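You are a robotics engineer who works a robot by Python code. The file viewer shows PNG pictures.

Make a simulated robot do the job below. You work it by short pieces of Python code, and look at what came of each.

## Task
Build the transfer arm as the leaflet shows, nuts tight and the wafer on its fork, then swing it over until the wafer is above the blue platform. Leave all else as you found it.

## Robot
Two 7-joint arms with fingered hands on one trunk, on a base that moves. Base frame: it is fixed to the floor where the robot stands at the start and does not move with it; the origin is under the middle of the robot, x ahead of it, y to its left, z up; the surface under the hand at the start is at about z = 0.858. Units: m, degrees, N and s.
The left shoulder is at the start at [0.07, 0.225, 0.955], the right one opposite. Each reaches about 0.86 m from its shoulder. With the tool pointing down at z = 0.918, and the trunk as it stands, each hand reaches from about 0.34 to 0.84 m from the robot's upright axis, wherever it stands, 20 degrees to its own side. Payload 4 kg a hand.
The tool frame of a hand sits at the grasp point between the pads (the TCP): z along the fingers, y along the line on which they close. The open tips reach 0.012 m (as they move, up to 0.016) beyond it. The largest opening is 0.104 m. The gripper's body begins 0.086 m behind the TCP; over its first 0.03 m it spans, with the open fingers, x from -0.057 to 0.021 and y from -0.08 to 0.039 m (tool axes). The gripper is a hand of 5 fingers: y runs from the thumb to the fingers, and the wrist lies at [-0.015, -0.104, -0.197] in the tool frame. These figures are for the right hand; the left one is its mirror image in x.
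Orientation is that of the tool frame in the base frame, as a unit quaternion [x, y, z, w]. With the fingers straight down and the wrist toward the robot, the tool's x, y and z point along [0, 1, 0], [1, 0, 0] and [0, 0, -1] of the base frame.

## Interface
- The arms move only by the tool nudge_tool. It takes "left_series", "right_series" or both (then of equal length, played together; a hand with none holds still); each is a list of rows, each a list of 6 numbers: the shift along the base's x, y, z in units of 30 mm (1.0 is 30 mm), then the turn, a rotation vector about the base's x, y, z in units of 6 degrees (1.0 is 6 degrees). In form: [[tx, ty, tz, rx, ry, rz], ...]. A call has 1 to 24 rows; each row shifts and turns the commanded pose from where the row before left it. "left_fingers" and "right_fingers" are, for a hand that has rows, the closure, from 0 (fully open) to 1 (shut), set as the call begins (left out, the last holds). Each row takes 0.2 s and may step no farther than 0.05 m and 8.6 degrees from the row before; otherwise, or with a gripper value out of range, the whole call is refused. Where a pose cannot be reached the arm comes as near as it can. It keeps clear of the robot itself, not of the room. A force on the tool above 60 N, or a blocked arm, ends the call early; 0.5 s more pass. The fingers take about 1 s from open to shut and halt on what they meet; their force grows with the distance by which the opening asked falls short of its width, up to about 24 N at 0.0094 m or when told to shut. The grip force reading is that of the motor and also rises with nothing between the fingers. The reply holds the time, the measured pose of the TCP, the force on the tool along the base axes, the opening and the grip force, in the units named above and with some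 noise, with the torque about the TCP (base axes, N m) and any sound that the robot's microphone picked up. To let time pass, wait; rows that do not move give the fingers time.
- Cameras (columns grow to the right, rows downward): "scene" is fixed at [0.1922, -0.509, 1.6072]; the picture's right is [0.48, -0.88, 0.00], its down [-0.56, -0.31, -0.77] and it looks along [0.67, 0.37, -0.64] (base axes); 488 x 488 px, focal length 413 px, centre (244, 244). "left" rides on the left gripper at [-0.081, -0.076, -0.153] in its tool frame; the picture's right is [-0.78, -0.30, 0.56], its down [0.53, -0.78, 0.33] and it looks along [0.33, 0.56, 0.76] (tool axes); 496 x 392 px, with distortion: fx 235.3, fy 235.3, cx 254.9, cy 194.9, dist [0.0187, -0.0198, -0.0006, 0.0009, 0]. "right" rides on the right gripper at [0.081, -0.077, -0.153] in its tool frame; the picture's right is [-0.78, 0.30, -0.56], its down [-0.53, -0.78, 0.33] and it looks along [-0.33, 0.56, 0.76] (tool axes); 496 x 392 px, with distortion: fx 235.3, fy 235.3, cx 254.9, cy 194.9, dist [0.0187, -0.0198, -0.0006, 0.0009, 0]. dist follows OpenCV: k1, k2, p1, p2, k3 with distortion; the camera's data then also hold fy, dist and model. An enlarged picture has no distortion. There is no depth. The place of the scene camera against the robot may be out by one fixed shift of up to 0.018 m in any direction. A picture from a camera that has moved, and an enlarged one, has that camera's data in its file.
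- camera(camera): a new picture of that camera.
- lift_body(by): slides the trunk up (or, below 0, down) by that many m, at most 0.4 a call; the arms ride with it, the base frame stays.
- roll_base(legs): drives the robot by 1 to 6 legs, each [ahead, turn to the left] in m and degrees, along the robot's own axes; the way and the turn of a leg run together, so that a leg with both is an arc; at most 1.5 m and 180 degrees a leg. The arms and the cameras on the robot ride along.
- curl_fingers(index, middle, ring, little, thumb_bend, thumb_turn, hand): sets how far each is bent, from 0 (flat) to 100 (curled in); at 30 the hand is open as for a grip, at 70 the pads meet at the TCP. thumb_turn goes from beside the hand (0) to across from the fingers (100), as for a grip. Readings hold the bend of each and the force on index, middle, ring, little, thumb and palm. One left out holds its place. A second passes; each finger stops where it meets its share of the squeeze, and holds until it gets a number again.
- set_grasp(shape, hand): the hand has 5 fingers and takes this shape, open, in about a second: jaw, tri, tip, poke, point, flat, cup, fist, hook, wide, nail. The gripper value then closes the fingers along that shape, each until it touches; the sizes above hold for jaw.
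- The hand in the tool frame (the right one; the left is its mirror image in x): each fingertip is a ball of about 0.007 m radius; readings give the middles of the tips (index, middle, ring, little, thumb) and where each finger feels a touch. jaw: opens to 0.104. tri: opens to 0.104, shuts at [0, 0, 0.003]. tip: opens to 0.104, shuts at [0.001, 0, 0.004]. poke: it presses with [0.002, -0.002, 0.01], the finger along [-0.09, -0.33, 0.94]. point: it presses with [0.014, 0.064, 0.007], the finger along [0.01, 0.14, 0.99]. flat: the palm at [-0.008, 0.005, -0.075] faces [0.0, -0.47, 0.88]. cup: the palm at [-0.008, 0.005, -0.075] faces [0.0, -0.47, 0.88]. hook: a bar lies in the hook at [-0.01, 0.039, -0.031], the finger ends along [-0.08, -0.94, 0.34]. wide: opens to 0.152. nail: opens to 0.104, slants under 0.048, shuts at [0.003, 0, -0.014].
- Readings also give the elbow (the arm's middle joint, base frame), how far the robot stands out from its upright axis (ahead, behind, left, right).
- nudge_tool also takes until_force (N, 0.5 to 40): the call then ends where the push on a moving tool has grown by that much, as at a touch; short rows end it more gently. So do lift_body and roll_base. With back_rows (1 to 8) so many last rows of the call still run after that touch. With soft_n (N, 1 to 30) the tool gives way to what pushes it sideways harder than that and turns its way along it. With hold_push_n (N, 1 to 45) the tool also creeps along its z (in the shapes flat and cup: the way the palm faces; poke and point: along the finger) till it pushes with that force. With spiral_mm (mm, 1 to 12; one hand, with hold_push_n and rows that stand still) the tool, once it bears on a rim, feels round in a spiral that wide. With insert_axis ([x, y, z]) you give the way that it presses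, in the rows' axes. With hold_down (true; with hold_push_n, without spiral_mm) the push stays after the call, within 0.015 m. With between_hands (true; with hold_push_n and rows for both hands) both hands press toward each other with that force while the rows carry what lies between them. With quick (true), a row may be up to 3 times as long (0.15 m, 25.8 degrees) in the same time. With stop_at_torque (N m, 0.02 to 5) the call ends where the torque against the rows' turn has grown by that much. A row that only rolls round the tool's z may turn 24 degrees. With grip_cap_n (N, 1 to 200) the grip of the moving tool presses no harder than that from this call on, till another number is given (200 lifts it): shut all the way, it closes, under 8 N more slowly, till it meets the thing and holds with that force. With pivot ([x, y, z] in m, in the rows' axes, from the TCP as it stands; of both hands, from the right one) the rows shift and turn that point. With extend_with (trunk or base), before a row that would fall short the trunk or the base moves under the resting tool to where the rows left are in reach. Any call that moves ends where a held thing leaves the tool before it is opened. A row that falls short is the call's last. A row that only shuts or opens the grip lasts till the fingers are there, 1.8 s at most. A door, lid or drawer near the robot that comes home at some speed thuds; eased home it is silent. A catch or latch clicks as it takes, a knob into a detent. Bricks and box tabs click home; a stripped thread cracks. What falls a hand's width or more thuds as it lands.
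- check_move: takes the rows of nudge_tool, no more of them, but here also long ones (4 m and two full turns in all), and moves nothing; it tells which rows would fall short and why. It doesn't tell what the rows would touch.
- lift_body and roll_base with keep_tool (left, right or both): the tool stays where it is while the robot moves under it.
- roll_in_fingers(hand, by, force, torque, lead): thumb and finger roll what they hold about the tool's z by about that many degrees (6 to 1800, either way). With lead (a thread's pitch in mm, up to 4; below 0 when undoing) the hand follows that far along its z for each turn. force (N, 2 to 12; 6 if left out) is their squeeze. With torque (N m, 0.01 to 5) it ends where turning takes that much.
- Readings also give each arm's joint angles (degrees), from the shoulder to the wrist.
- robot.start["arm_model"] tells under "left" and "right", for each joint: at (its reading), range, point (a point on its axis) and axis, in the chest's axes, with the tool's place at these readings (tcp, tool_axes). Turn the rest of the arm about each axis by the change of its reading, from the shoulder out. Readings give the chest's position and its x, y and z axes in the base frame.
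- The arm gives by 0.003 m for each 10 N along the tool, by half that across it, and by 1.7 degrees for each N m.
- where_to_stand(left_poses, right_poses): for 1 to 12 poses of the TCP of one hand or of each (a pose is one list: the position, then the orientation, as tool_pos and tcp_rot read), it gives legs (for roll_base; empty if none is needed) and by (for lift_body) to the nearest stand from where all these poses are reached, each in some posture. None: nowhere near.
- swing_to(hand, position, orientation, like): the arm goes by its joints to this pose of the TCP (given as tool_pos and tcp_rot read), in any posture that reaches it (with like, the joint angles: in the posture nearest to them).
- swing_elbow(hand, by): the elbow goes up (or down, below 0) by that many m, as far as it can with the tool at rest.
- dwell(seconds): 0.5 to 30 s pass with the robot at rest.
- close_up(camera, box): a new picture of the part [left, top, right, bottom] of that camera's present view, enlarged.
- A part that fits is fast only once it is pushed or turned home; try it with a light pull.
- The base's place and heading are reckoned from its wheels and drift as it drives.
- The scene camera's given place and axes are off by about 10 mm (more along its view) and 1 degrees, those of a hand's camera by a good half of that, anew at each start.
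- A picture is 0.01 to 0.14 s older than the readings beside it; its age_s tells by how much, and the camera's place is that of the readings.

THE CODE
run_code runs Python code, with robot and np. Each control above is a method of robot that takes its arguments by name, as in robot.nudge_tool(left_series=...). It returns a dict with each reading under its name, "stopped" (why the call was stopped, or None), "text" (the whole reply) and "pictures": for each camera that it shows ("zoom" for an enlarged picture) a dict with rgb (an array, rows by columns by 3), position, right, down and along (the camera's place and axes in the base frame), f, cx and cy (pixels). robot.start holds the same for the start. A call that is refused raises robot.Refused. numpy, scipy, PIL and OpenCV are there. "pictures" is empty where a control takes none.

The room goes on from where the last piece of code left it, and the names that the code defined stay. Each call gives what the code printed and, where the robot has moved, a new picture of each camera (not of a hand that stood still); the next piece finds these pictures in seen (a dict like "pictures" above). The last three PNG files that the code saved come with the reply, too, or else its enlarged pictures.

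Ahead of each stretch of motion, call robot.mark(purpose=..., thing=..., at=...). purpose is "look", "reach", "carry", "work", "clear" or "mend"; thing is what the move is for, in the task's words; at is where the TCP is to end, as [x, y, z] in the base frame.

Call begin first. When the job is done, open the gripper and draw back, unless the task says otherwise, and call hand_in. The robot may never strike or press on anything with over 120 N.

Request:
begin()

```text
The code runs in /workdir/runs/start0.
time_s: 0.0
left_tool_pos: [0.5874, 0.1473, 1.1603]
left_tcp_rot: [0.707, 0.707, 0.0, 0.0]
left_contact_force: [-0.7, -0.2, -0.2]
left_moment: [-0.04, -0.01, -0.02]
left_finger_gap: 0.1034
left_grasp_force: 0.1
left_shape: jaw
left_bend: [30.0, 30.0, 30.0, 30.0, 30.0, 97.0]
left_finger forces: [0.0, 0.1, 0.1, 0.0, 0.1, 0.0]
left_fingertips: [[-0.0057, 0.058, 0.0023], [0.0111, 0.0587, 0.0047], [0.028, 0.0599, 0.0005], [0.0427, 0.0568, -0.0189], [0.0002, -0.059, 0.0024]]
left_joint angles: [115.9, 14.9, -47.9, 57.5, 57.2, -115.2, 31.1]
left_elbow: [0.354, 0.2936, 1.1092]
right_tool_pos: [0.4888, -0.2155, 1.0647]
right_tcp_rot: [0.708, 0.707, -0.001, 0.0]
right_contact_force: [0.4, -0.5, -0.3]
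right_moment: [0.01, -0.03, -0.03]
right_finger_gap: 0.1036
right_grasp_force: 0.0
right_shape: jaw
right_bend: [30.0, 30.0, 30.0, 30.0, 30.0, 97.0]
right_finger forces: [0.0, 0.0, 0.0, 0.0, 0.1, 0.0]
right_fingertips: [[0.0057, 0.0576, 0.0033], [-0.0117, 0.0592, 0.0039], [-0.0275, 0.0586, 0.0001], [-0.0428, 0.0573, -0.0193], [0.0002, -0.0594, 0.0017]]
right_joint angles: [107.4, 42.9, -53.0, 100.9, 79.3, -115.2, 51.1]
right_elbow: [0.308, -0.4389, 1.0417]
trunk travel left (down, up): [-0.45, 0.49]
robot x, y, heading: [-0.0008, 0.0005, 0.1]
stands out: [0.664, 0.27, 0.376, 0.518]
chest position: [-0.0004, -0.0001, 0.9553]
chest axes: [[1.0, 0.0, -0.0002], [0.0, 1.0, 0.0001], [0.0002, -0.0001, 1.0]]
at 0 s; pictures: scene, right, left
```

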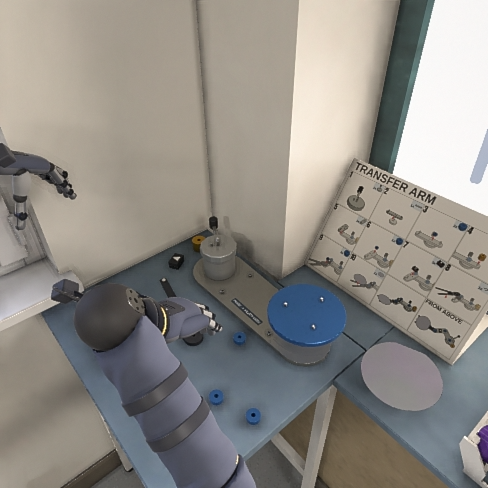

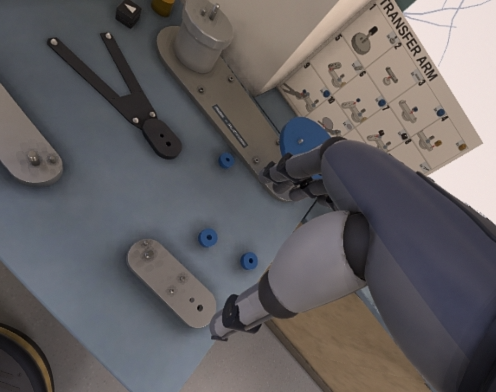

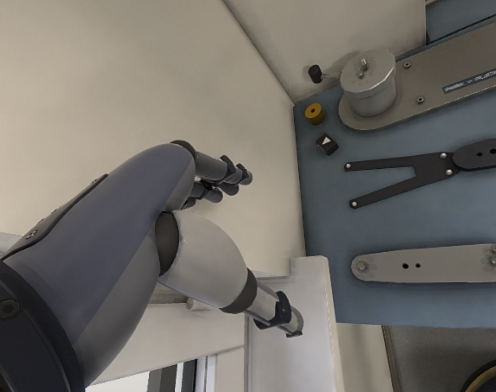

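```python
from PIL import Image
import cv2, os
def save(p, name, scale=1):
    im = Image.fromarray(p['rgb'] if isinstance(p, dict) else p)
    if scale!=1: im = im.resize((int(im.width*scale), int(im.height*scale)), Image.LANCZOS)
    im.save(name)
print(robot.start.keys())
for k,v in robot.start['pictures'].items():
    print(k, {kk:(vv if kk!='rgb' else vv.shape) for kk,vv in v.items()})
r = robot.close_up(camera='scene', box=[300,150,488,370])
print(r['text'])
z=r['pictures']['zoom']; print({kk:(vv if kk!='rgb' else vv.shape) for kk,vv in z.items()})
save(z,'leaf.png')
```

```text
dict_keys(['stopped', 'text', 'time_s', 'left_tool_pos', 'left_tcp_rot', 'left_contact_force', 'left_moment', 'left_finger_gap', 'left_grasp_force', 'left_shape', 'left_bend', 'left_finger forces', 'left_fingertips', 'left_joint angles', 'left_elbow', 'right_tool_pos', 'right_tcp_rot', 'right_contact_force', 'right_moment', 'right_finger_gap', 'right_grasp_force', 'right_shape', 'right_bend', 'right_finger forces', 'right_fingertips', 'right_joint angles', 'right_elbow', 'trunk travel left (down, up)', 'robot x, y, heading', 'stands out', 'chest position', 'chest axes', 'pictures', 'arm_model'])
scene {'position': array([ 0.1922, -0.509 ,  1.6072]), 'right': array([ 0.4802, -0.8772,  0.    ]), 'down': array([-0.5609, -0.307 , -0.7689]), 'along': array([ 0.6744,  0.3692, -0.6394]), 'f': 412.6, 'cx': 244.0, 'cy': 244.0, 'age_s': 0.049, 'rgb': (488, 488, 3)}
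right {'position': array([ 0.4127, -0.1346,  1.2174]), 'right': array([ 0.2956, -0.7765,  0.5564]), 'down': array([-0.7775, -0.534 , -0.3322]), 'along': array([ 0.5551, -0.3344, -0.7616]), 'f': 235.3, 'cx': 254.9, 'cy': 194.9, 'fy': 235.3, 'dist': array([ 0.0187, -0.0198, -0.0006,  0.0009,  0.    ]), 'model': 'radial', 'age_s': 0.032, 'rgb': (392, 496, 3)}
left {'position': array([0.5111, 0.0657, 1.3133]), 'right': array([-0.297 , -0.7761, -0.5563]), 'down': array([-0.7774,  0.5348, -0.3311]), 'along': array([ 0.5545,  0.3342, -0.7621]), 'f': 235.3, 'cx': 254.9, 'cy': 194.9, 'fy': 235.3, 'dist': array([ 0.0187, -0.0198, -0.0006,  0.0009,  0.    ]), 'model': 'radial', 'age_s': 0.023, 'rgb': (392, 496, 3)}
2.22 times; it has an f, cx and cy of its own
{'position': array([ 0.1922, -0.509 ,  1.6072]), 'right': array([ 0.4802, -0.8772,  0.    ]), 'down': array([-0.5609, -0.307 , -0.7689]), 'along': array([ 0.6744,  0.3692, -0.6394]), 'f': 915.1, 'cx': -53.2, 'cy': 208.5, 'age_s': 0.049, 'rgb': (488, 488, 3)}
at 0 s; pictures: leaf.png
```

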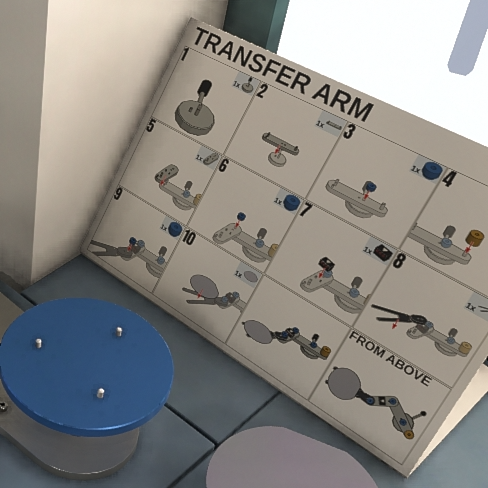

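```python
def zoom(cam, box, name=None, scale=1):
    r = robot.close_up(camera=cam, box=list(box))
    z = r['pictures']['zoom']
    if name: save(z,name,scale)
    return z
z1=zoom('scene',[340,170,420,250],'a.png',2)
z2=zoom('scene',[408,195,488,275],'b.png',2)
z3=zoom('scene',[305,215,385,295],'c.png',2)
```

```text
at 0 s; pictures: a.png, b.png, c.png
```

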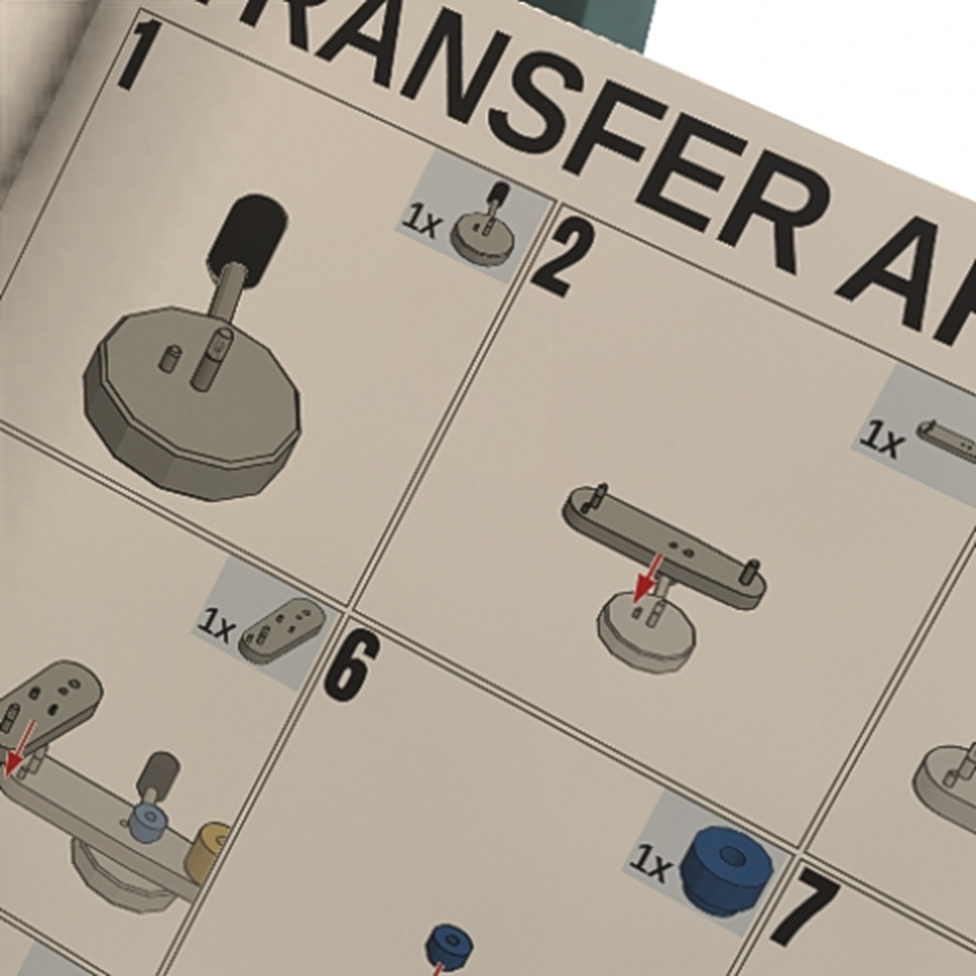

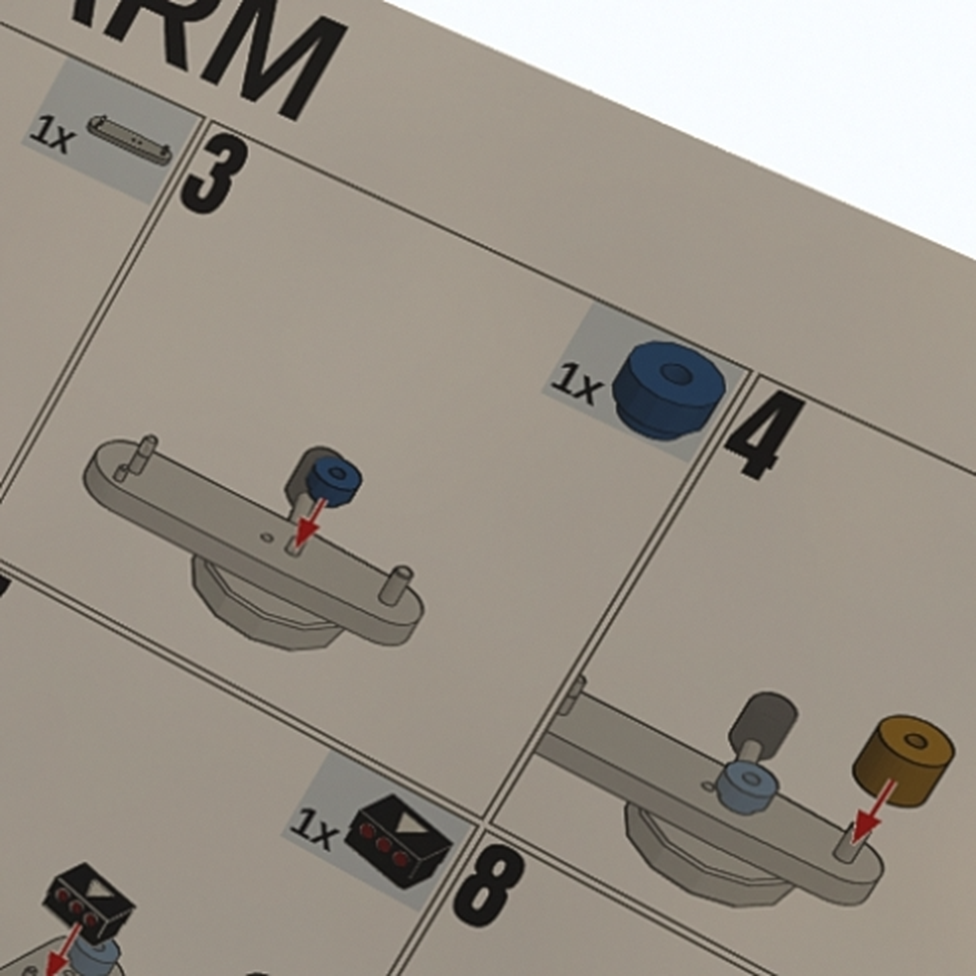

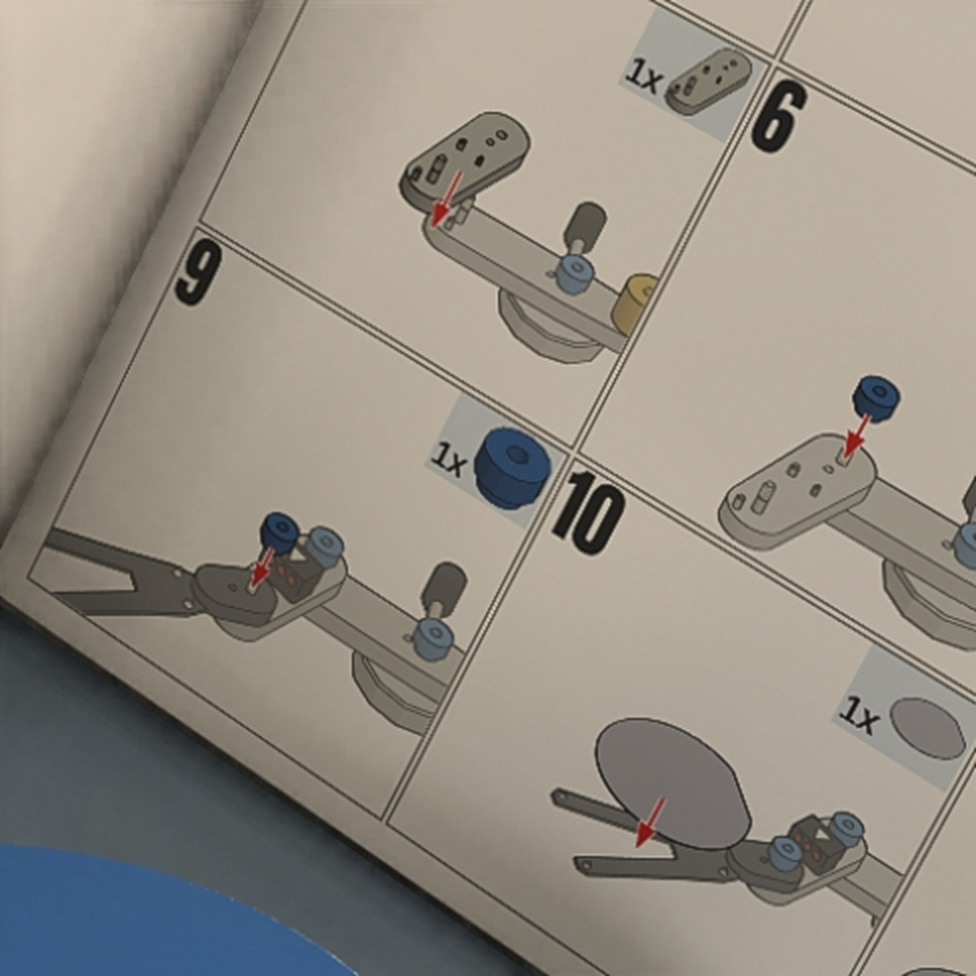

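```python
z4=zoom('scene',[365,235,445,315],'a.png',2)
z5=zoom('scene',[408,255,488,335],'b.png',2)
z6=zoom('scene',[390,285,470,365],'c.png',2)
```

```text
at 0 s; pictures: a.png, b.png, c.png
```

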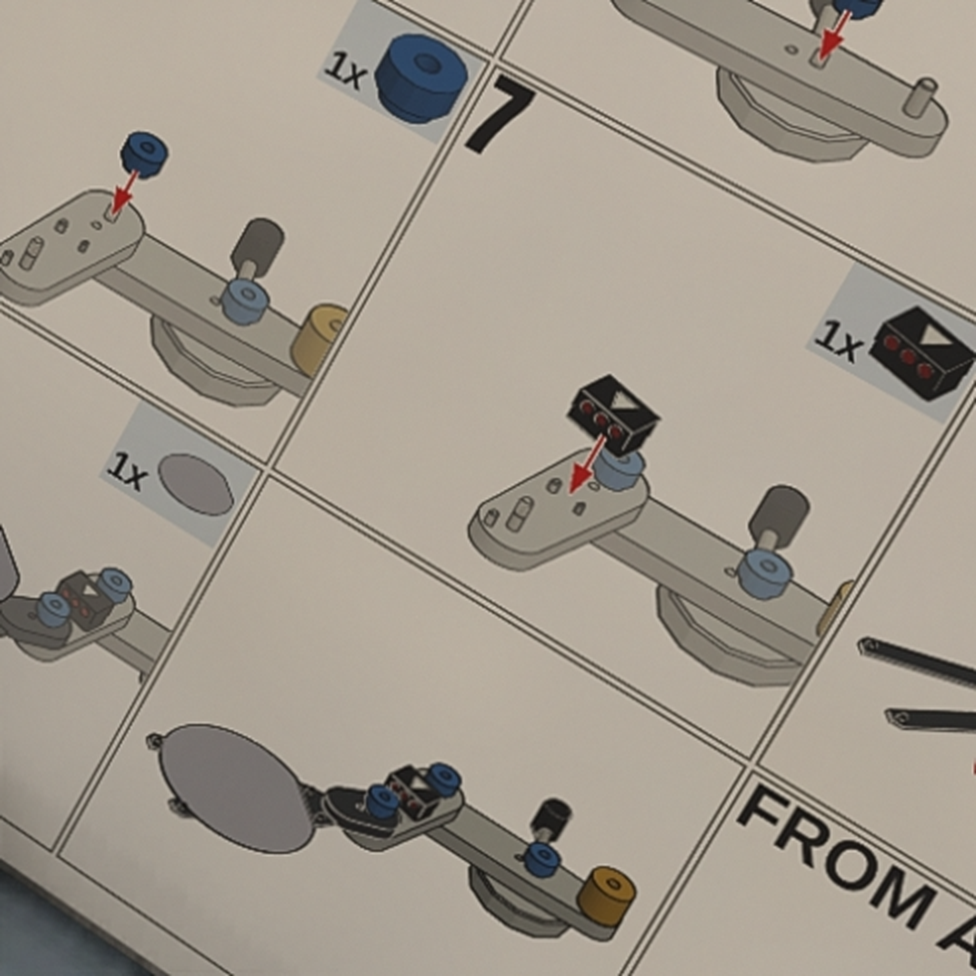

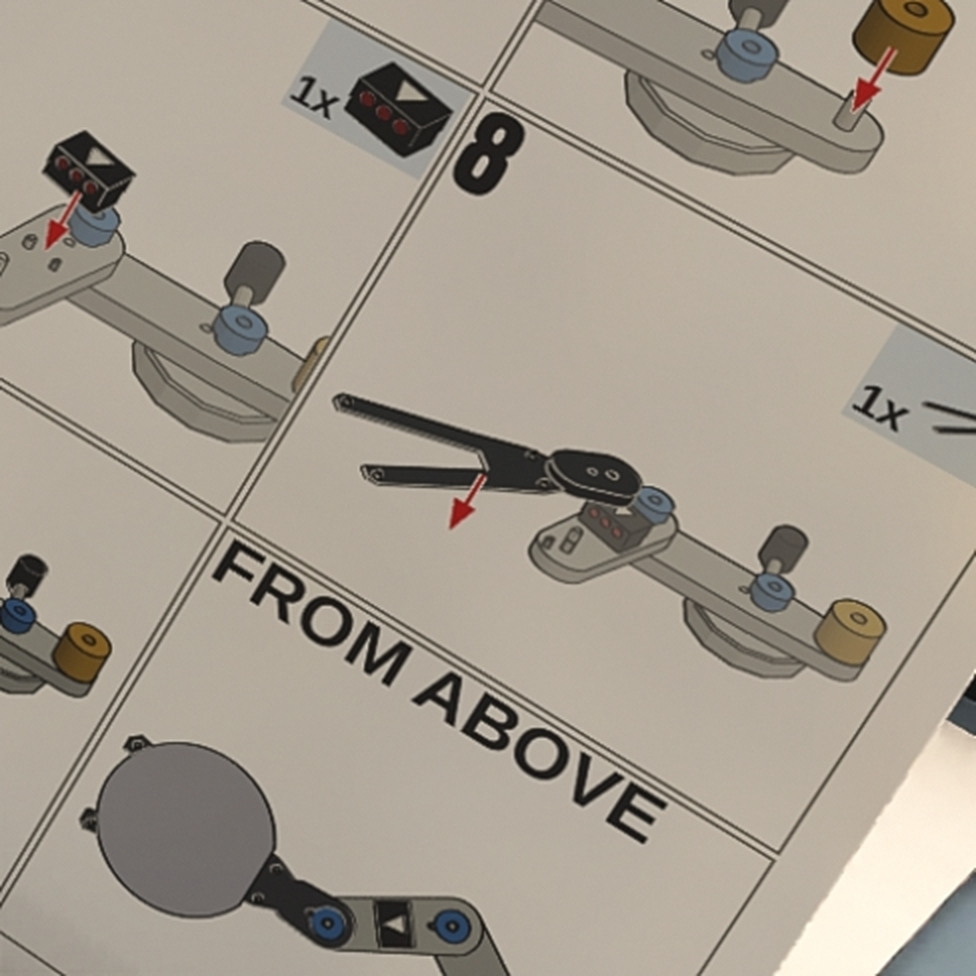

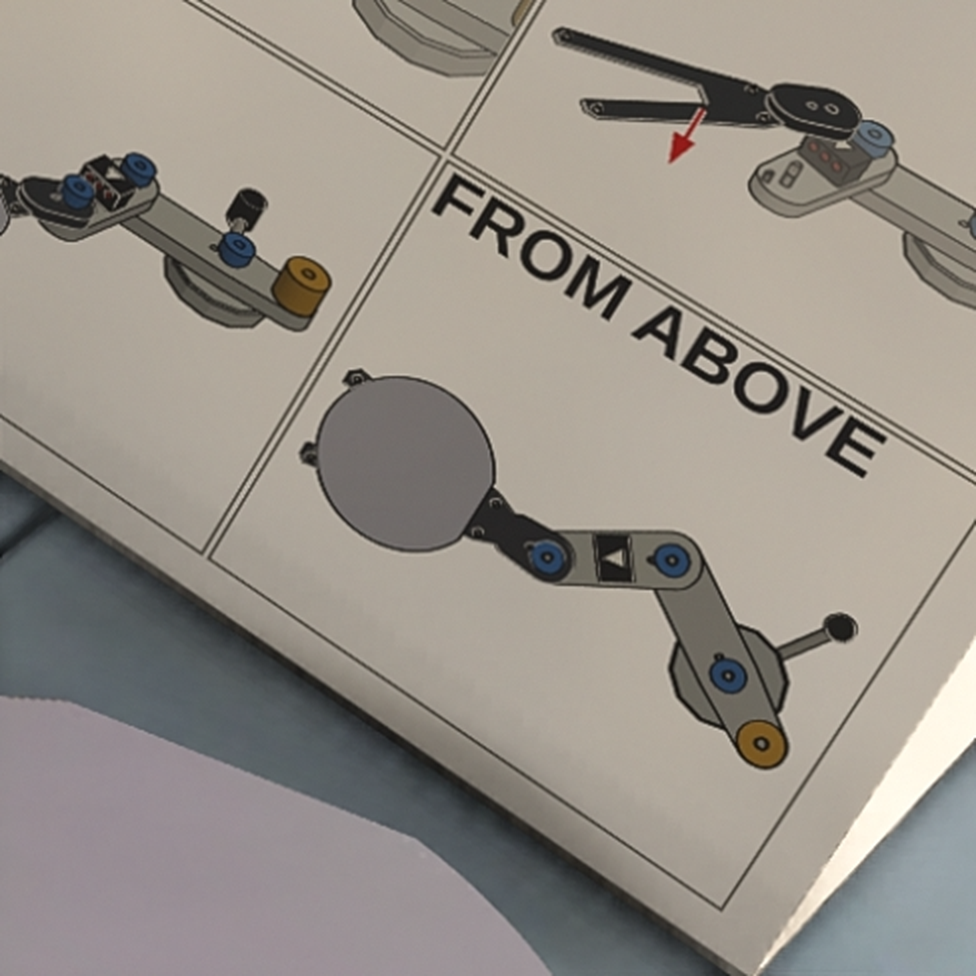

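```python
zoom('scene',[160,200,260,300],'a.png',2)
zoom('scene',[180,270,360,450],'b.png',2)
zoom('scene',[340,320,460,440],'c.png',2)
```

```text
at 0 s; pictures: a.png, b.png, c.png
```

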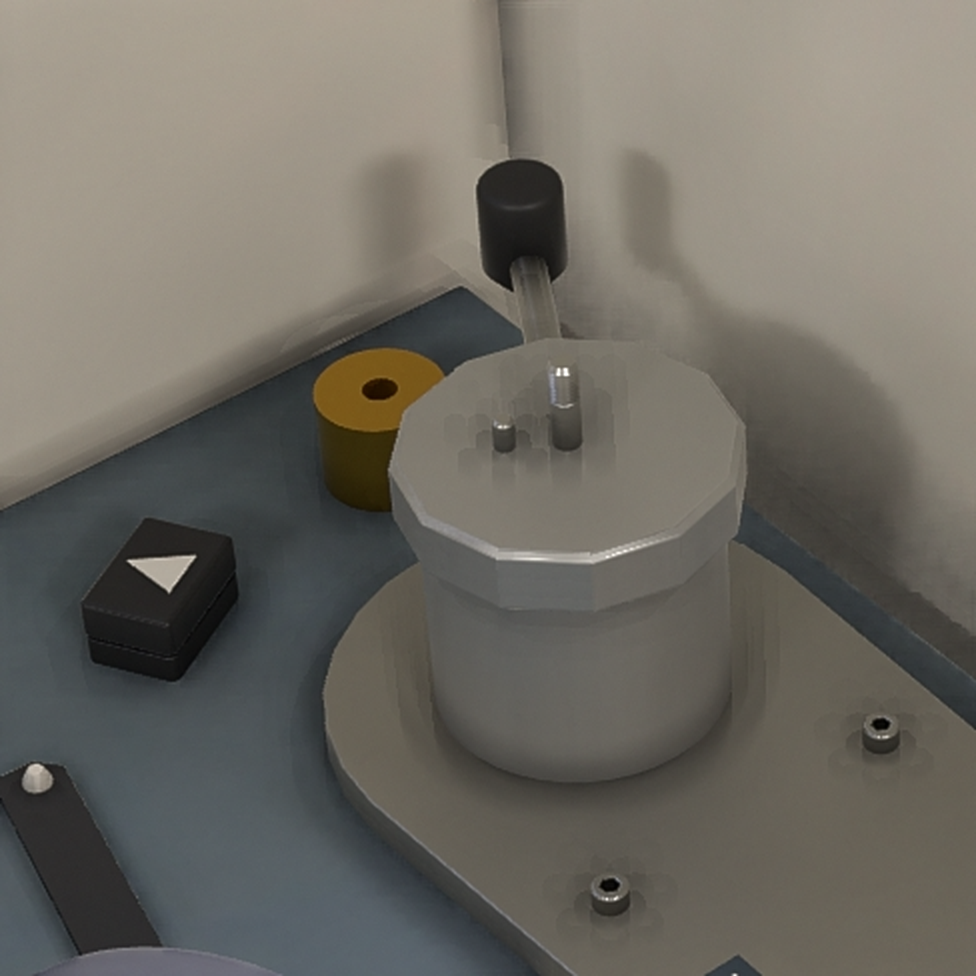

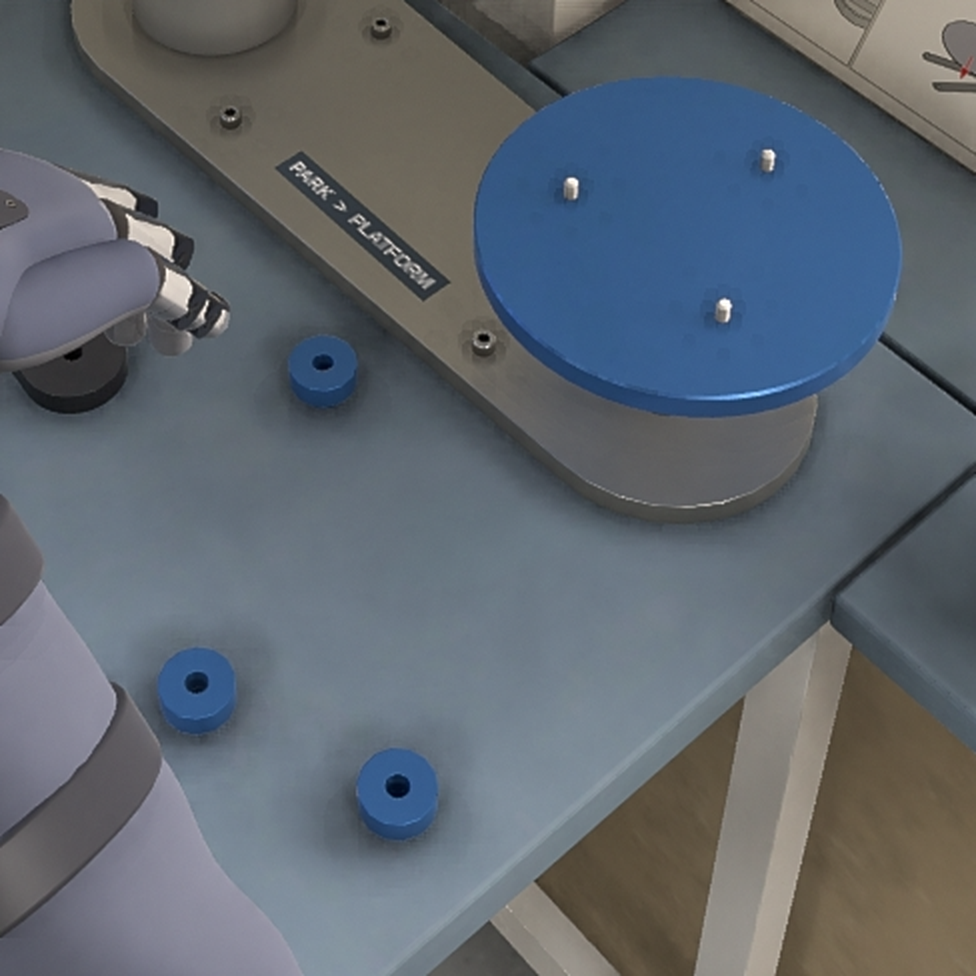

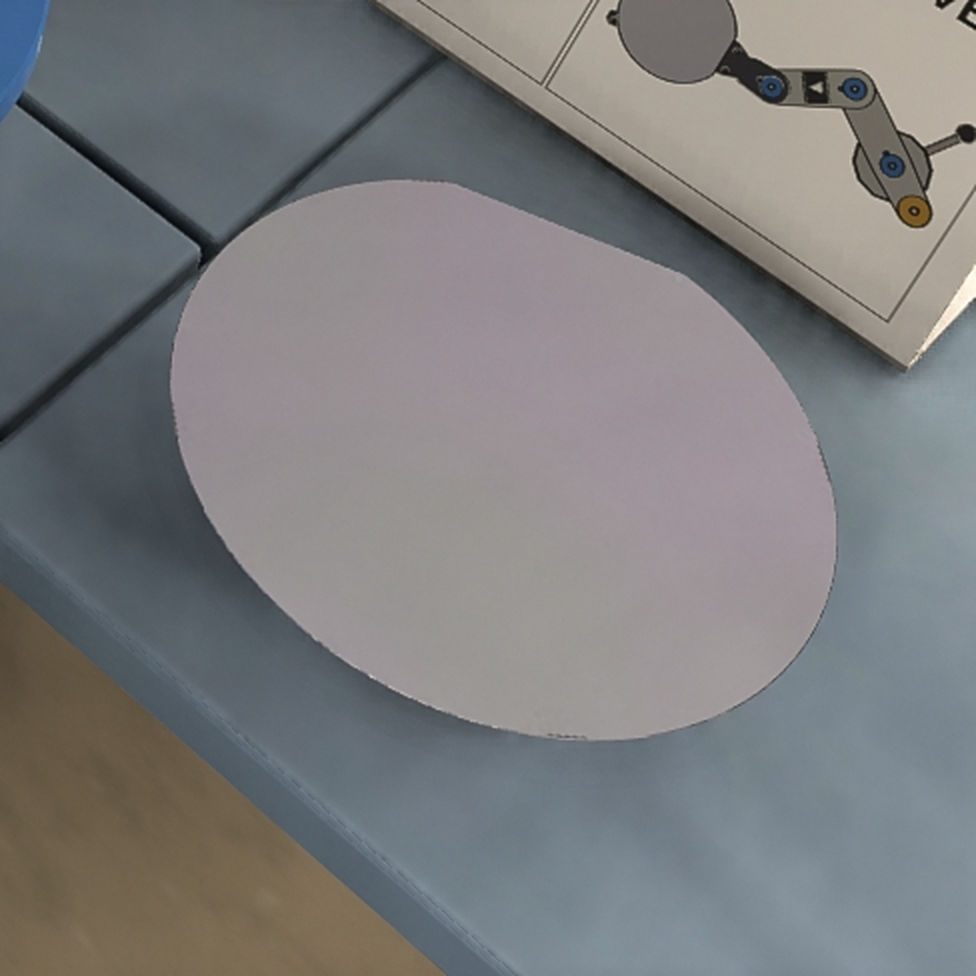

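```python
z=zoom('left',[290,40,420,170],'a.png',2); print({k:v for k,v in z.items() if k!='rgb'}, z['rgb'].shape)
zoom('left',[330,120,496,300],'b.png',2)
zoom('right',[110,200,270,340],'c.png',2)
```

```text
{'position': array([0.5111, 0.0657, 1.3133]), 'right': array([-0.297 , -0.7761, -0.5563]), 'down': array([-0.7774,  0.5348, -0.3311]), 'along': array([ 0.5545,  0.3342, -0.7621]), 'f': 703.5, 'cx': -50.0, 'cy': 461.5, 'age_s': 0.023} (388, 496, 3)
at 0 s; pictures: a.png, b.png, c.png
```

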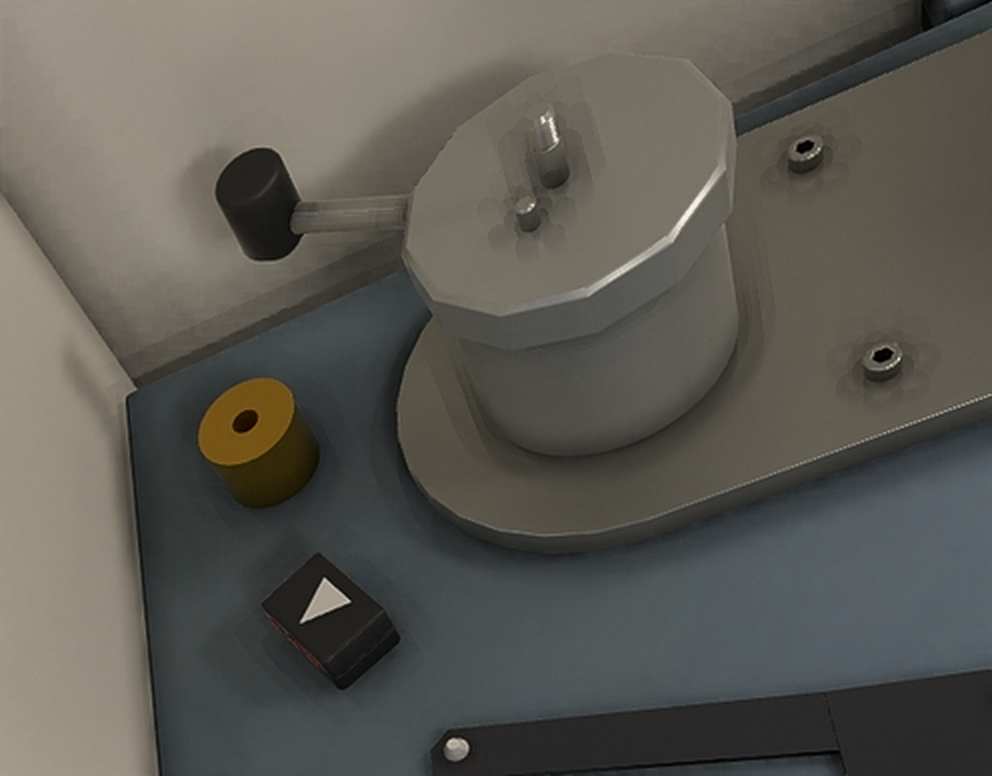

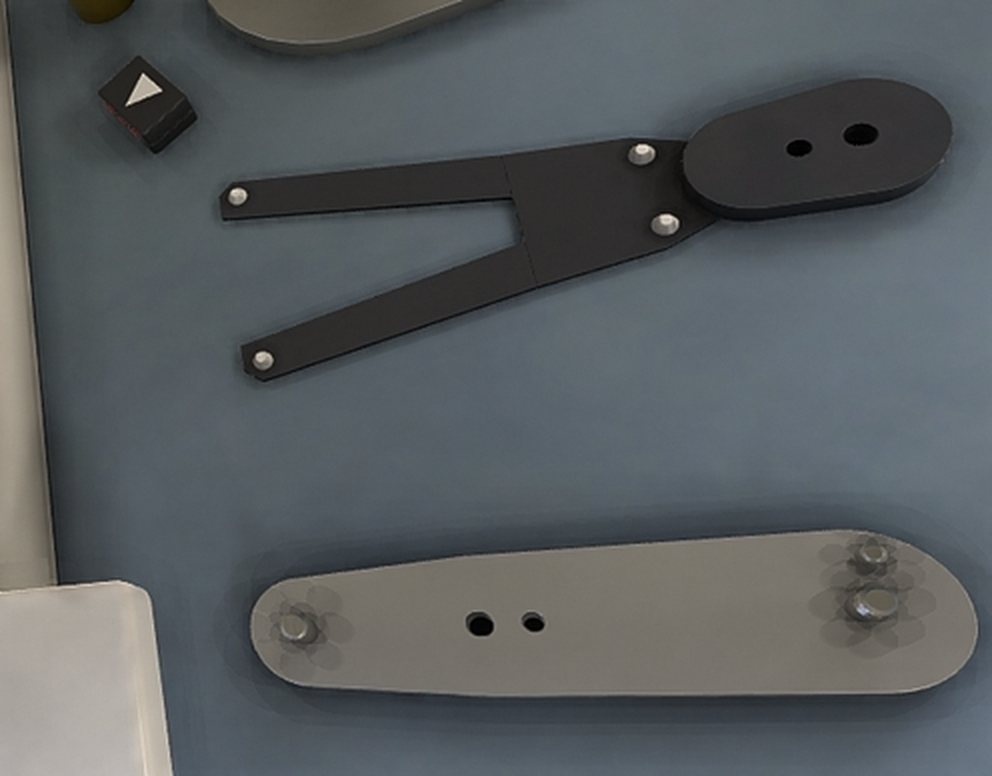

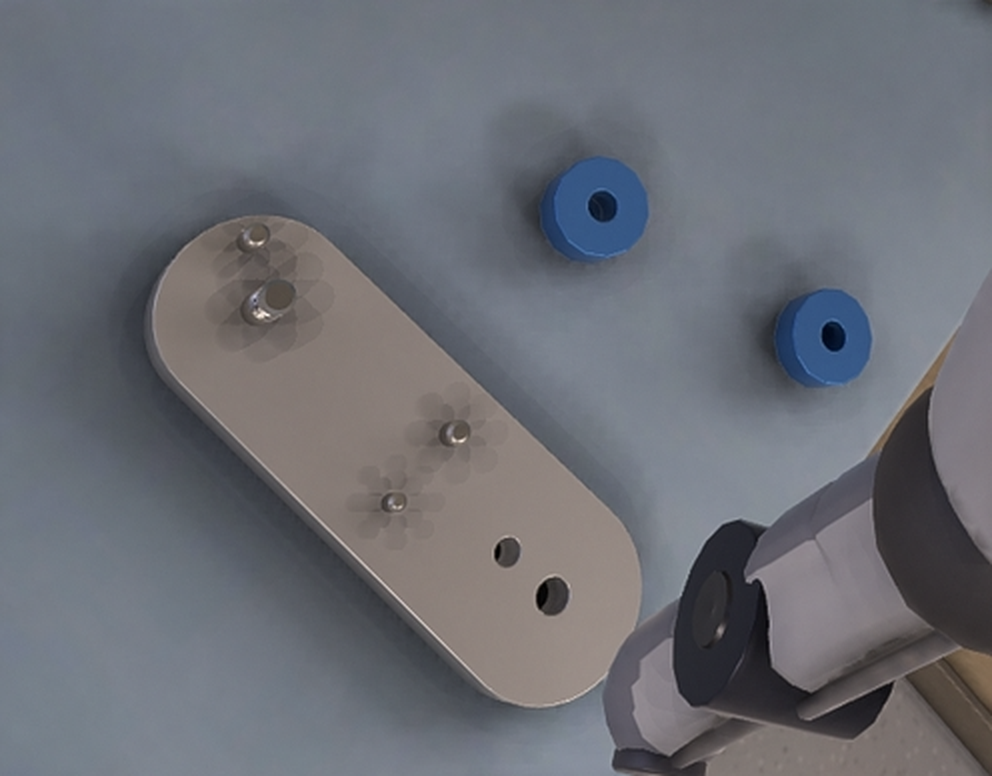

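```python
from scipy.spatial.transform import Rotation as Rot
from scipy.optimize import least_squares
def ray(p,u,v):
    if 'dist' in p and p.get('dist') is not None:
        K=np.array([[p['f'],0,p['cx']],[0,p.get('fy',p['f']),p['cy']],[0,0,1]])
        x,y=cv2.undistortPoints(np.array([[[u,v]]],float),K,np.array(p['dist'],float))[0,0]
    else:
        x=(u-p['cx'])/p['f']; y=(v-p['cy'])/p['f']
    d=p['along']+x*p['right']+y*p['down']
    return np.array(p['position'],float), d/np.linalg.norm(d)
def onz(p,u,v,z):
    o,d=ray(p,u,v); return o+d*(z-o[2])/d[2]
def proj(p,P):
    P=np.asarray(P,float); q=P-p['position']
    x=(q@p['right'])/(q@p['along']); y=(q@p['down'])/(q@p['along'])
    if 'dist' in p and p.get('dist') is not None:
        k1,k2,p1,p2,k3=p['dist']; r2=x*x+y*y; s=1+k1*r2+k2*r2*r2+k3*r2**3
        x,y=x*s+2*p1*x*y+p2*(r2+2*x*x), y*s+p1*(r2+2*y*y)+2*p2*x*y
    return np.stack([p['cx']+p['f']*x,p['cy']+p.get('fy',p['f'])*y],-1)
def tri(rays):
    A=np.zeros((3,3));b=np.zeros(3)
    for o,d in rays:
        M=np.eye(3)-np.outer(d,d);A+=M;b+=M@o
    P=np.linalg.solve(A,b)
    return P,[float(np.linalg.norm((np.eye(3)-np.outer(d,d))@(P-o))) for o,d in rays]
np.set_printoptions(precision=4,suppress=True,linewidth=160)
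S0={}
S0['s_col']=zoom('scene',[160,200,260,300])
S0['s_plat']=zoom('scene',[180,270,360,450])
S0['s_waf']=zoom('scene',[340,320,460,440])
S0['l_col']=zoom('left',[290,40,420,170])
S0['l_parts']=zoom('left',[330,120,496,300])
S0['r_short']=zoom('right',[110,200,270,340])
S0['r_fork']=zoom('right',[30,0,240,170],'a.png',2)
S0['r_long']=zoom('right',[0,80,150,200],'b.png',2)
S0['r_plat']=zoom('right',[190,60,350,200],'c.png',2)
P0=robot.start['pictures']
print(robot.start['arm_model'])
```

```text
{'left': {'at': [115.93, 14.86, -47.9, 57.54, 57.25, -115.17, 31.13], 'range': [[-66.0, 170.0], [-23.0, 147.0], [-147.0, 147.0], [2.0, 144.0], [-164.0, 164.0], [-115.0, 115.0], [-172.0, 172.0]], 'point': [[0.0698, 0.155, 0.0001], [0.0698, 0.225, 0.0001], [0.1559, 0.2504, 0.0419], [0.3542, 0.2953, 0.1533], [0.4062, 0.261, 0.233], [0.4828, 0.1624, 0.4029], [0.5159, 0.1624, 0.359]], 'axis': [[0.0, -1.0, 0.0001], [-0.4375, 0.0, 0.8992], [-0.8692, -0.2564, -0.4228], [0.4792, -0.648, -0.592], [-0.3633, 0.4676, -0.8059], [-0.4127, -0.8562, -0.3107], [-0.6015, 0.0, 0.7989]], 'slides': [False, False, False, False, False, False, False], 'tcp': [0.5872, 0.1474, 0.2056], 'tool_axes': [[-0.0003, 1.0, -0.0003], [1.0, 0.0003, -0.0004], [-0.0004, -0.0003, -1.0]]}, 'right': {'at': [107.44, 42.89, -52.98, 100.91, 79.31, -115.17, 51.07], 'range': [[-66.0, 170.0], [-23.0, 147.0], [-147.0, 147.0], [2.0, 144.0], [-164.0, 164.0], [-115.0, 115.0], [-172.0, 172.0]], 'point': [[0.0698, -0.155, 0.0001], [0.0698, -0.225, 0.0001], [0.139, -0.2923, 0.0218], [0.3072, -0.4378, 0.0874], [0.342, -0.3792, 0.1622], [0.384, -0.231, 0.306], [0.4171, -0.231, 0.2621]], 'axis': [[0.0, -1.0, 0.0001], [0.2999, 0.0, -0.954], [0.699, -0.6805, 0.2198], [-0.6304, -0.4412, 0.6388], [0.1993, 0.7032, 0.6824], [0.6203, -0.6297,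 0.4677], [0.6018, -0.0003, -0.7986]], 'slides': [False, False, False, False, False, False, False], 'tcp': [0.4885, -0.216, 0.1088], 'tool_axes': [[0.0015, 1.0, 0.0008], [1.0, -0.0015, 0.0], [0.0, 0.0008, -1.0]]}}
at 0 s; pictures: a.png, b.png, c.png
```

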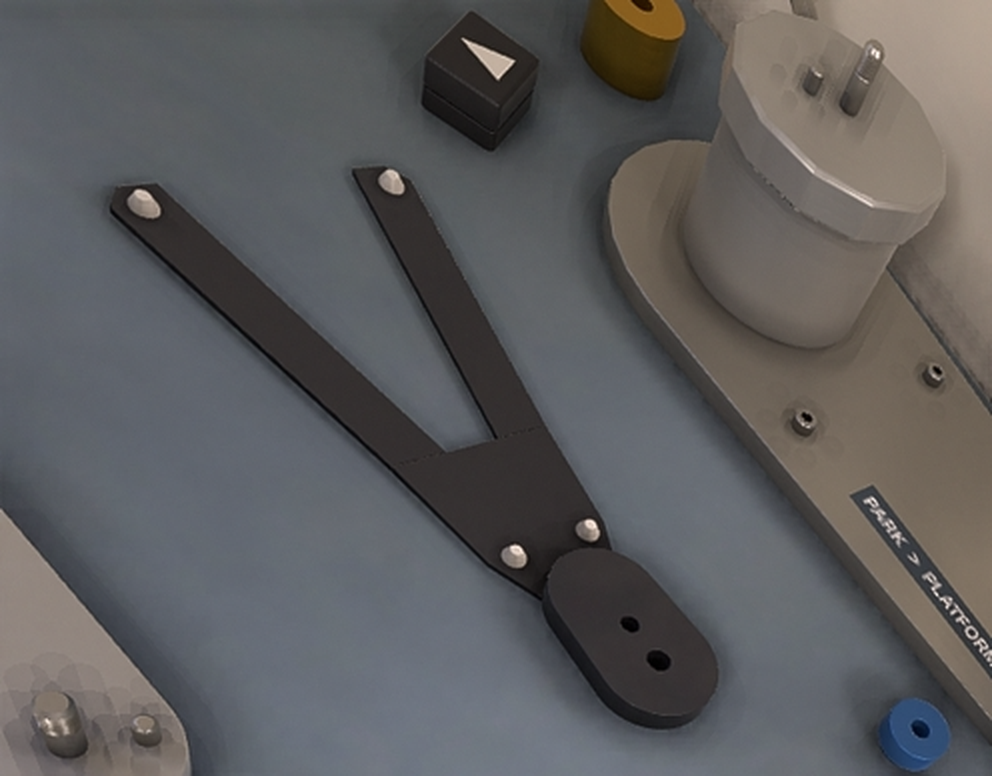

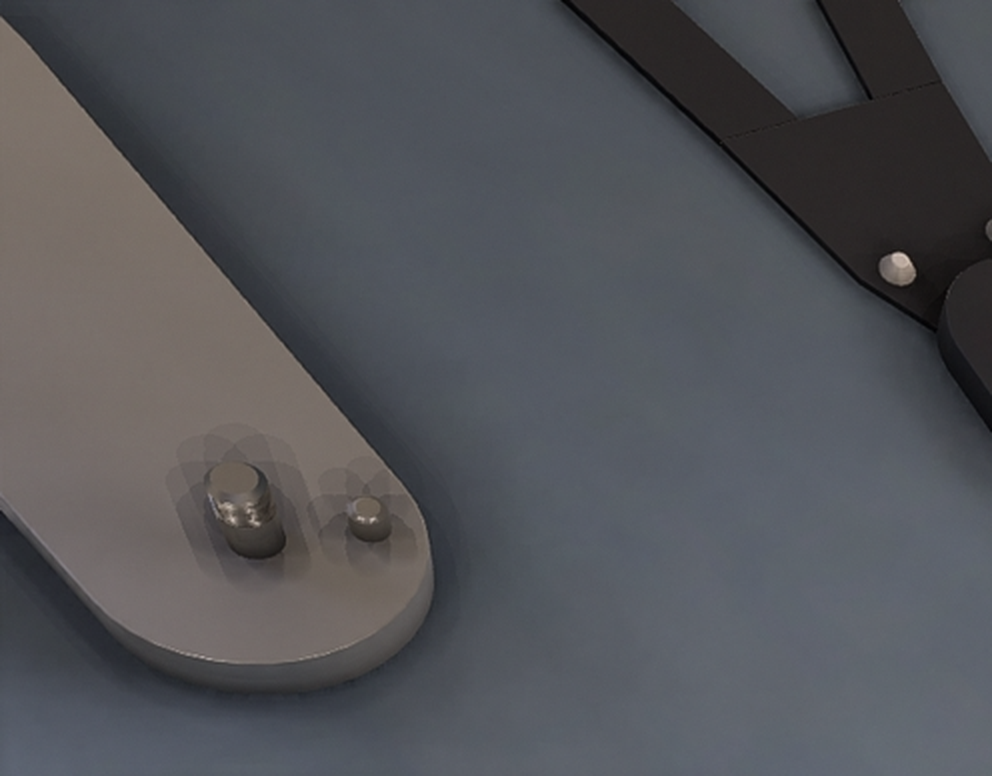

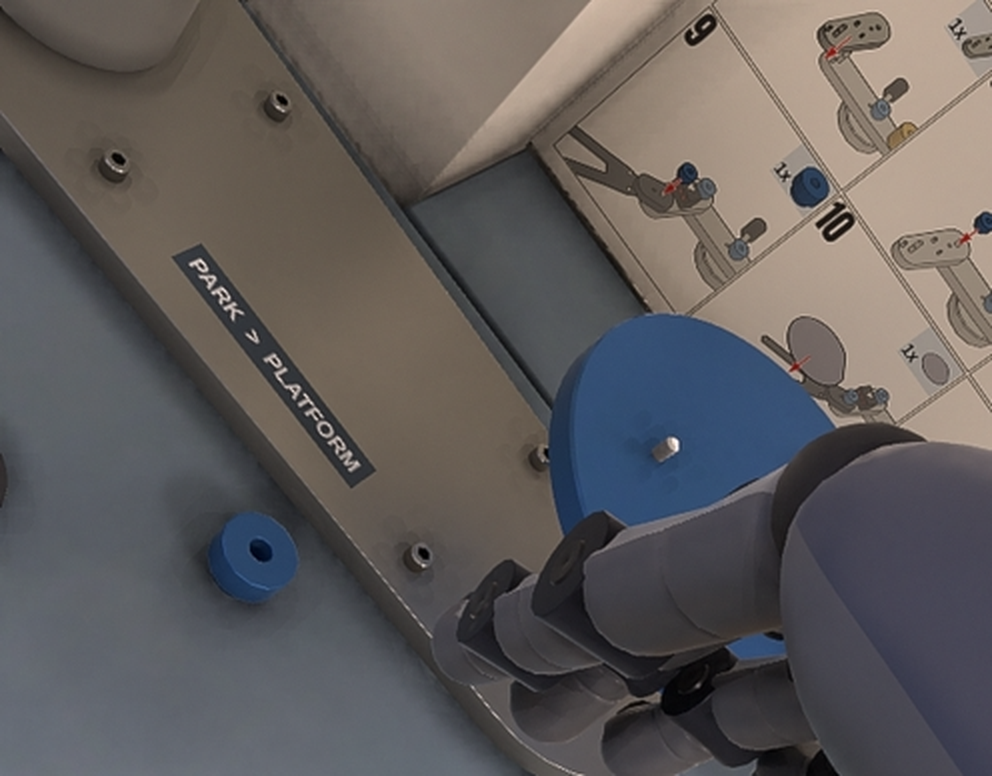

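```python
F={
 'stud_top':[('s_col',562,368),('l_col',545,111),('r_fork',876,47)],
 'stud_base':[('s_col',567,440),('l_col',555,175),('r_fork',852,106)],
 'pin_top':[('s_col',503,422),('l_col',526,205),('r_fork',817,71)],
 'screw1':[('s_col',609,885),('l_col',883,356),('r_fork',806,417),('r_plat',118,160),('s_plat',230,114)],
 'screw2':[('s_col',881,724),('l_col',805,148),('r_fork',936,369),('r_plat',281,100),('s_plat',381,23)],
 'screw3':[('s_plat',484,338),('r_plat',421,553)],
 'brass':[('s_col',379,389),('l_col',245,421),('r_fork',641,3)],
 'tri_tip':[('s_col',127,561),('l_col',300,624),('r_fork',461,38)],
 'tri_a':[('s_col',196,555),('l_col',326,576),('r_fork',515,62)],
 'tri_b':[('s_col',168,593),('l_col',351,602),('r_fork',498,81)],
 'fk_tipR':[('s_col',37,770),('l_col',456,746),('r_fork',392,175),('l_parts',238,194)],
 'fk_tipL':[('l_parts',263,359),('r_fork',143,196)],
 'fk_baseR':[('l_parts',643,152),('r_fork',590,524)],
 'fk_baseL':[('l_parts',667,222),('r_fork',514,549)],
 'fk_small':[('l_parts',799,148),('r_fork',630,624)],
 'fk_big':[('l_parts',861,134),('r_fork',658,660)],
 'long_stud':[('l_parts',881,603),('r_long',235,481)],
 'long_pin':[('l_parts',875,552),('r_long',366,508)],
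 'nutA':[('s_plat',323,362),('r_plat',260,549),('r_fork',920,729)],
 'nutB':[('s_plat',196,682),('r_short',602,206)],
 'nutC':[('s_plat',397,786),('r_short',833,336)],
 'platpin':[('s_plat',571,181),('r_plat',672,442)],
 'knobtop':[('s_col',521,184),('l_col',246,178)],
}
for k,obs in F.items():
    P,e=tri([ray(S0[n],u/2,v/2) for n,u,v in obs])
    print(k,P,np.round(np.array(e)*1000,1))
```

```text
stud_top [ 0.855  -0.0629  0.9818] [14.9  4.1 15.6]
stud_base [ 0.8581 -0.0624  0.956 ] [14.6  3.9 15. ]
pin_top [ 0.8484 -0.0488  0.963 ] [14.5  4.2 15.3]
screw1 [ 0.7978 -0.1099  0.8684] [11.8  8.9 14.8 14.3 12.5]
screw2 [ 0.8835 -0.1428  0.8694] [12.7  8.2 15.1 14.4 12.8]
screw3 [ 0.7521 -0.27    0.8487] [7.7 7.7]
brass [0.9187 0.0428 0.8893] [16.1  4.2 16.3]
tri_tip [0.83   0.0681 0.8815] [16.1  3.9 16.8]
tri_a [0.8406 0.052  0.8818] [15.6  4.3 16.6]
tri_b [0.8255 0.0503 0.8807] [15.6  4.3 16.4]
fk_tipR [0.7622 0.0487 0.8679] [15.3  2.7 17.2  2.8]
fk_tipL [0.6721 0.0793 0.8978] [4.2 4.2]
fk_baseR [ 0.671  -0.0682  0.8937] [3.9 3.9]
fk_baseL [ 0.6437 -0.057   0.8947] [4.4 4.4]
fk_small [ 0.6441 -0.0989  0.8961] [4.5 4.5]
fk_big [ 0.6383 -0.113   0.896 ] [4.6 4.6]
long_stud [ 0.515  -0.0187  0.924 ] [4.9 4.9]
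long_pin [ 0.5267 -0.029   0.9105] [5.4 5.4]
nutA [ 0.7142 -0.2138  0.8432] [9.4 5.  4.5]
nutB [ 0.5556 -0.2471  0.8417] [1.6 1.6]
nutC [ 0.5518 -0.3334  0.8508] [2. 2.]
platpin [ 0.7586 -0.2986  0.9576] [8.7 8.7]
knobtop [ 0.9466 -0.0036  0.9518] [6.7 6.7]
at 0 s; pictures: none, as the robot has not moved
```

```python
def corr(p,c):
    # c: 3 shift, 3 rotvec in camera axes
    Rm=np.stack([p['right'],p['down'],p['along']],1)
    U,_,Vt=np.linalg.svd(Rm); Rm=U@Vt
    q=dict(p); q['position']=p['position']+Rm@c[:3]
    R2=Rm@Rot.from_rotvec(c[3:6]).as_matrix()
    q['right'],q['down'],q['along']=R2.T
    return q
camof=lambda n:{'s':0,'l':1,'r':2}[n[0]]
def BA(F,S,zprior={},verbose=True,sig=0.7):
    keys=list(F)
    X0=np.array([tri([ray(S[n],u/2,v/2) for n,u,v in F[k]])[0] for k in keys])
    sg=np.array([[.014,.014,.018]+[np.radians(.8)]*3,[.004]*3+[np.radians(.5)]*3,[.004]*3+[np.radians(.5)]*3])
    def res(x):
        C=x[:18].reshape(3,6);X=x[18:].reshape(-1,3);r=[(C/sg).ravel()]
        cs={}
        for i,k in enumerate(keys):
            for n,u,v in F[k]:
                if n not in cs: cs[n]=corr(S[n],C[camof(n)])
                r.append((proj(cs[n],X[i])-np.array([u/2,v/2]))/sig)
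            if k in zprior: r.append([(X[i,2]-zprior[k][0])/zprior[k][1]])
        return np.concatenate(r)
    s=least_squares(res,np.r_[np.zeros(18),X0.ravel()],loss='soft_l1',x_scale=0.01)
    C=s.x[:18].reshape(3,6);X=dict(zip(keys,s.x[18:].reshape(-1,3)))
    if verbose:
        print(np.c_[C[:,:3]*1000,np.degrees(C[:,3:])])
        for k in keys:
            print(k,X[k],[round(float(np.linalg.norm(proj(corr(S[n],C[camof(n)]),X[k])-np.array([u/2,v/2]))),1) for n,u,v in F[k]])
    return C,X
C,X=BA(F,S0)
```

```text
[[-10.3086  -5.2713  16.1009   0.6521  -0.6239   0.3377]
 [ -2.1275   3.9788  -1.3205   0.0742   0.1398   0.2118]
 [  3.789    0.6207   4.7208  -0.094    0.107   -0.107 ]]
stud_top [ 0.8397 -0.0592  0.9967] [0.5, 0.2, 1.2]
stud_base [ 0.8416 -0.0583  0.9725] [0.5, 0.3, 1.6]
pin_top [ 0.8329 -0.0455  0.9791] [0.2, 0.1, 0.2]
screw1 [ 0.777  -0.1058  0.8969] [0.4, 0.2, 0.2, 0.5, 0.8]
screw2 [ 0.8586 -0.1369  0.897 ] [0.2, 0.4, 0.8, 0.1, 0.2]
screw3 [ 0.7196 -0.258   0.8953] [0.1, 0.1]
brass [0.9004 0.0429 0.909 ] [0.3, 0.3, 0.5]
tri_tip [0.8157 0.0675 0.901 ] [0.3, 0.1, 0.3]
tri_a [0.8253 0.0518 0.9019] [0.2, 0.3, 0.5]
tri_b [0.8106 0.0501 0.9008] [0.6, 0.6, 0.5]
fk_tipR [0.75   0.0497 0.8875] [0.9, 0.5, 0.3, 0.5]
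fk_tipL [0.6767 0.0799 0.8875] [0.2, 0.1]
fk_baseR [ 0.6735 -0.0711  0.8864] [0.6, 0.5]
fk_baseL [ 0.6459 -0.0596  0.8871] [0.0, 0.0]
fk_small [ 0.6456 -0.1021  0.8897] [0.2, 0.2]
fk_big [ 0.6395 -0.1164  0.8901] [0.4, 0.4]
long_stud [ 0.5155 -0.02    0.9156] [0.4, 0.2]
long_pin [ 0.5272 -0.0304  0.9017] [1.2, 0.3]
nutA [ 0.6789 -0.2078  0.8953] [0.2, 0.2, 0.4]
nutB [ 0.5389 -0.2367  0.8955] [0.1, 0.1]
nutC [ 0.5391 -0.315   0.8951] [0.2, 0.2]
platpin [ 0.7321 -0.2848  0.9875] [0.4, 0.3]
knobtop [0.918  0.0029 0.9809] [0.2, 0.3]
at 0 s; pictures: none, as the robot has not moved
```

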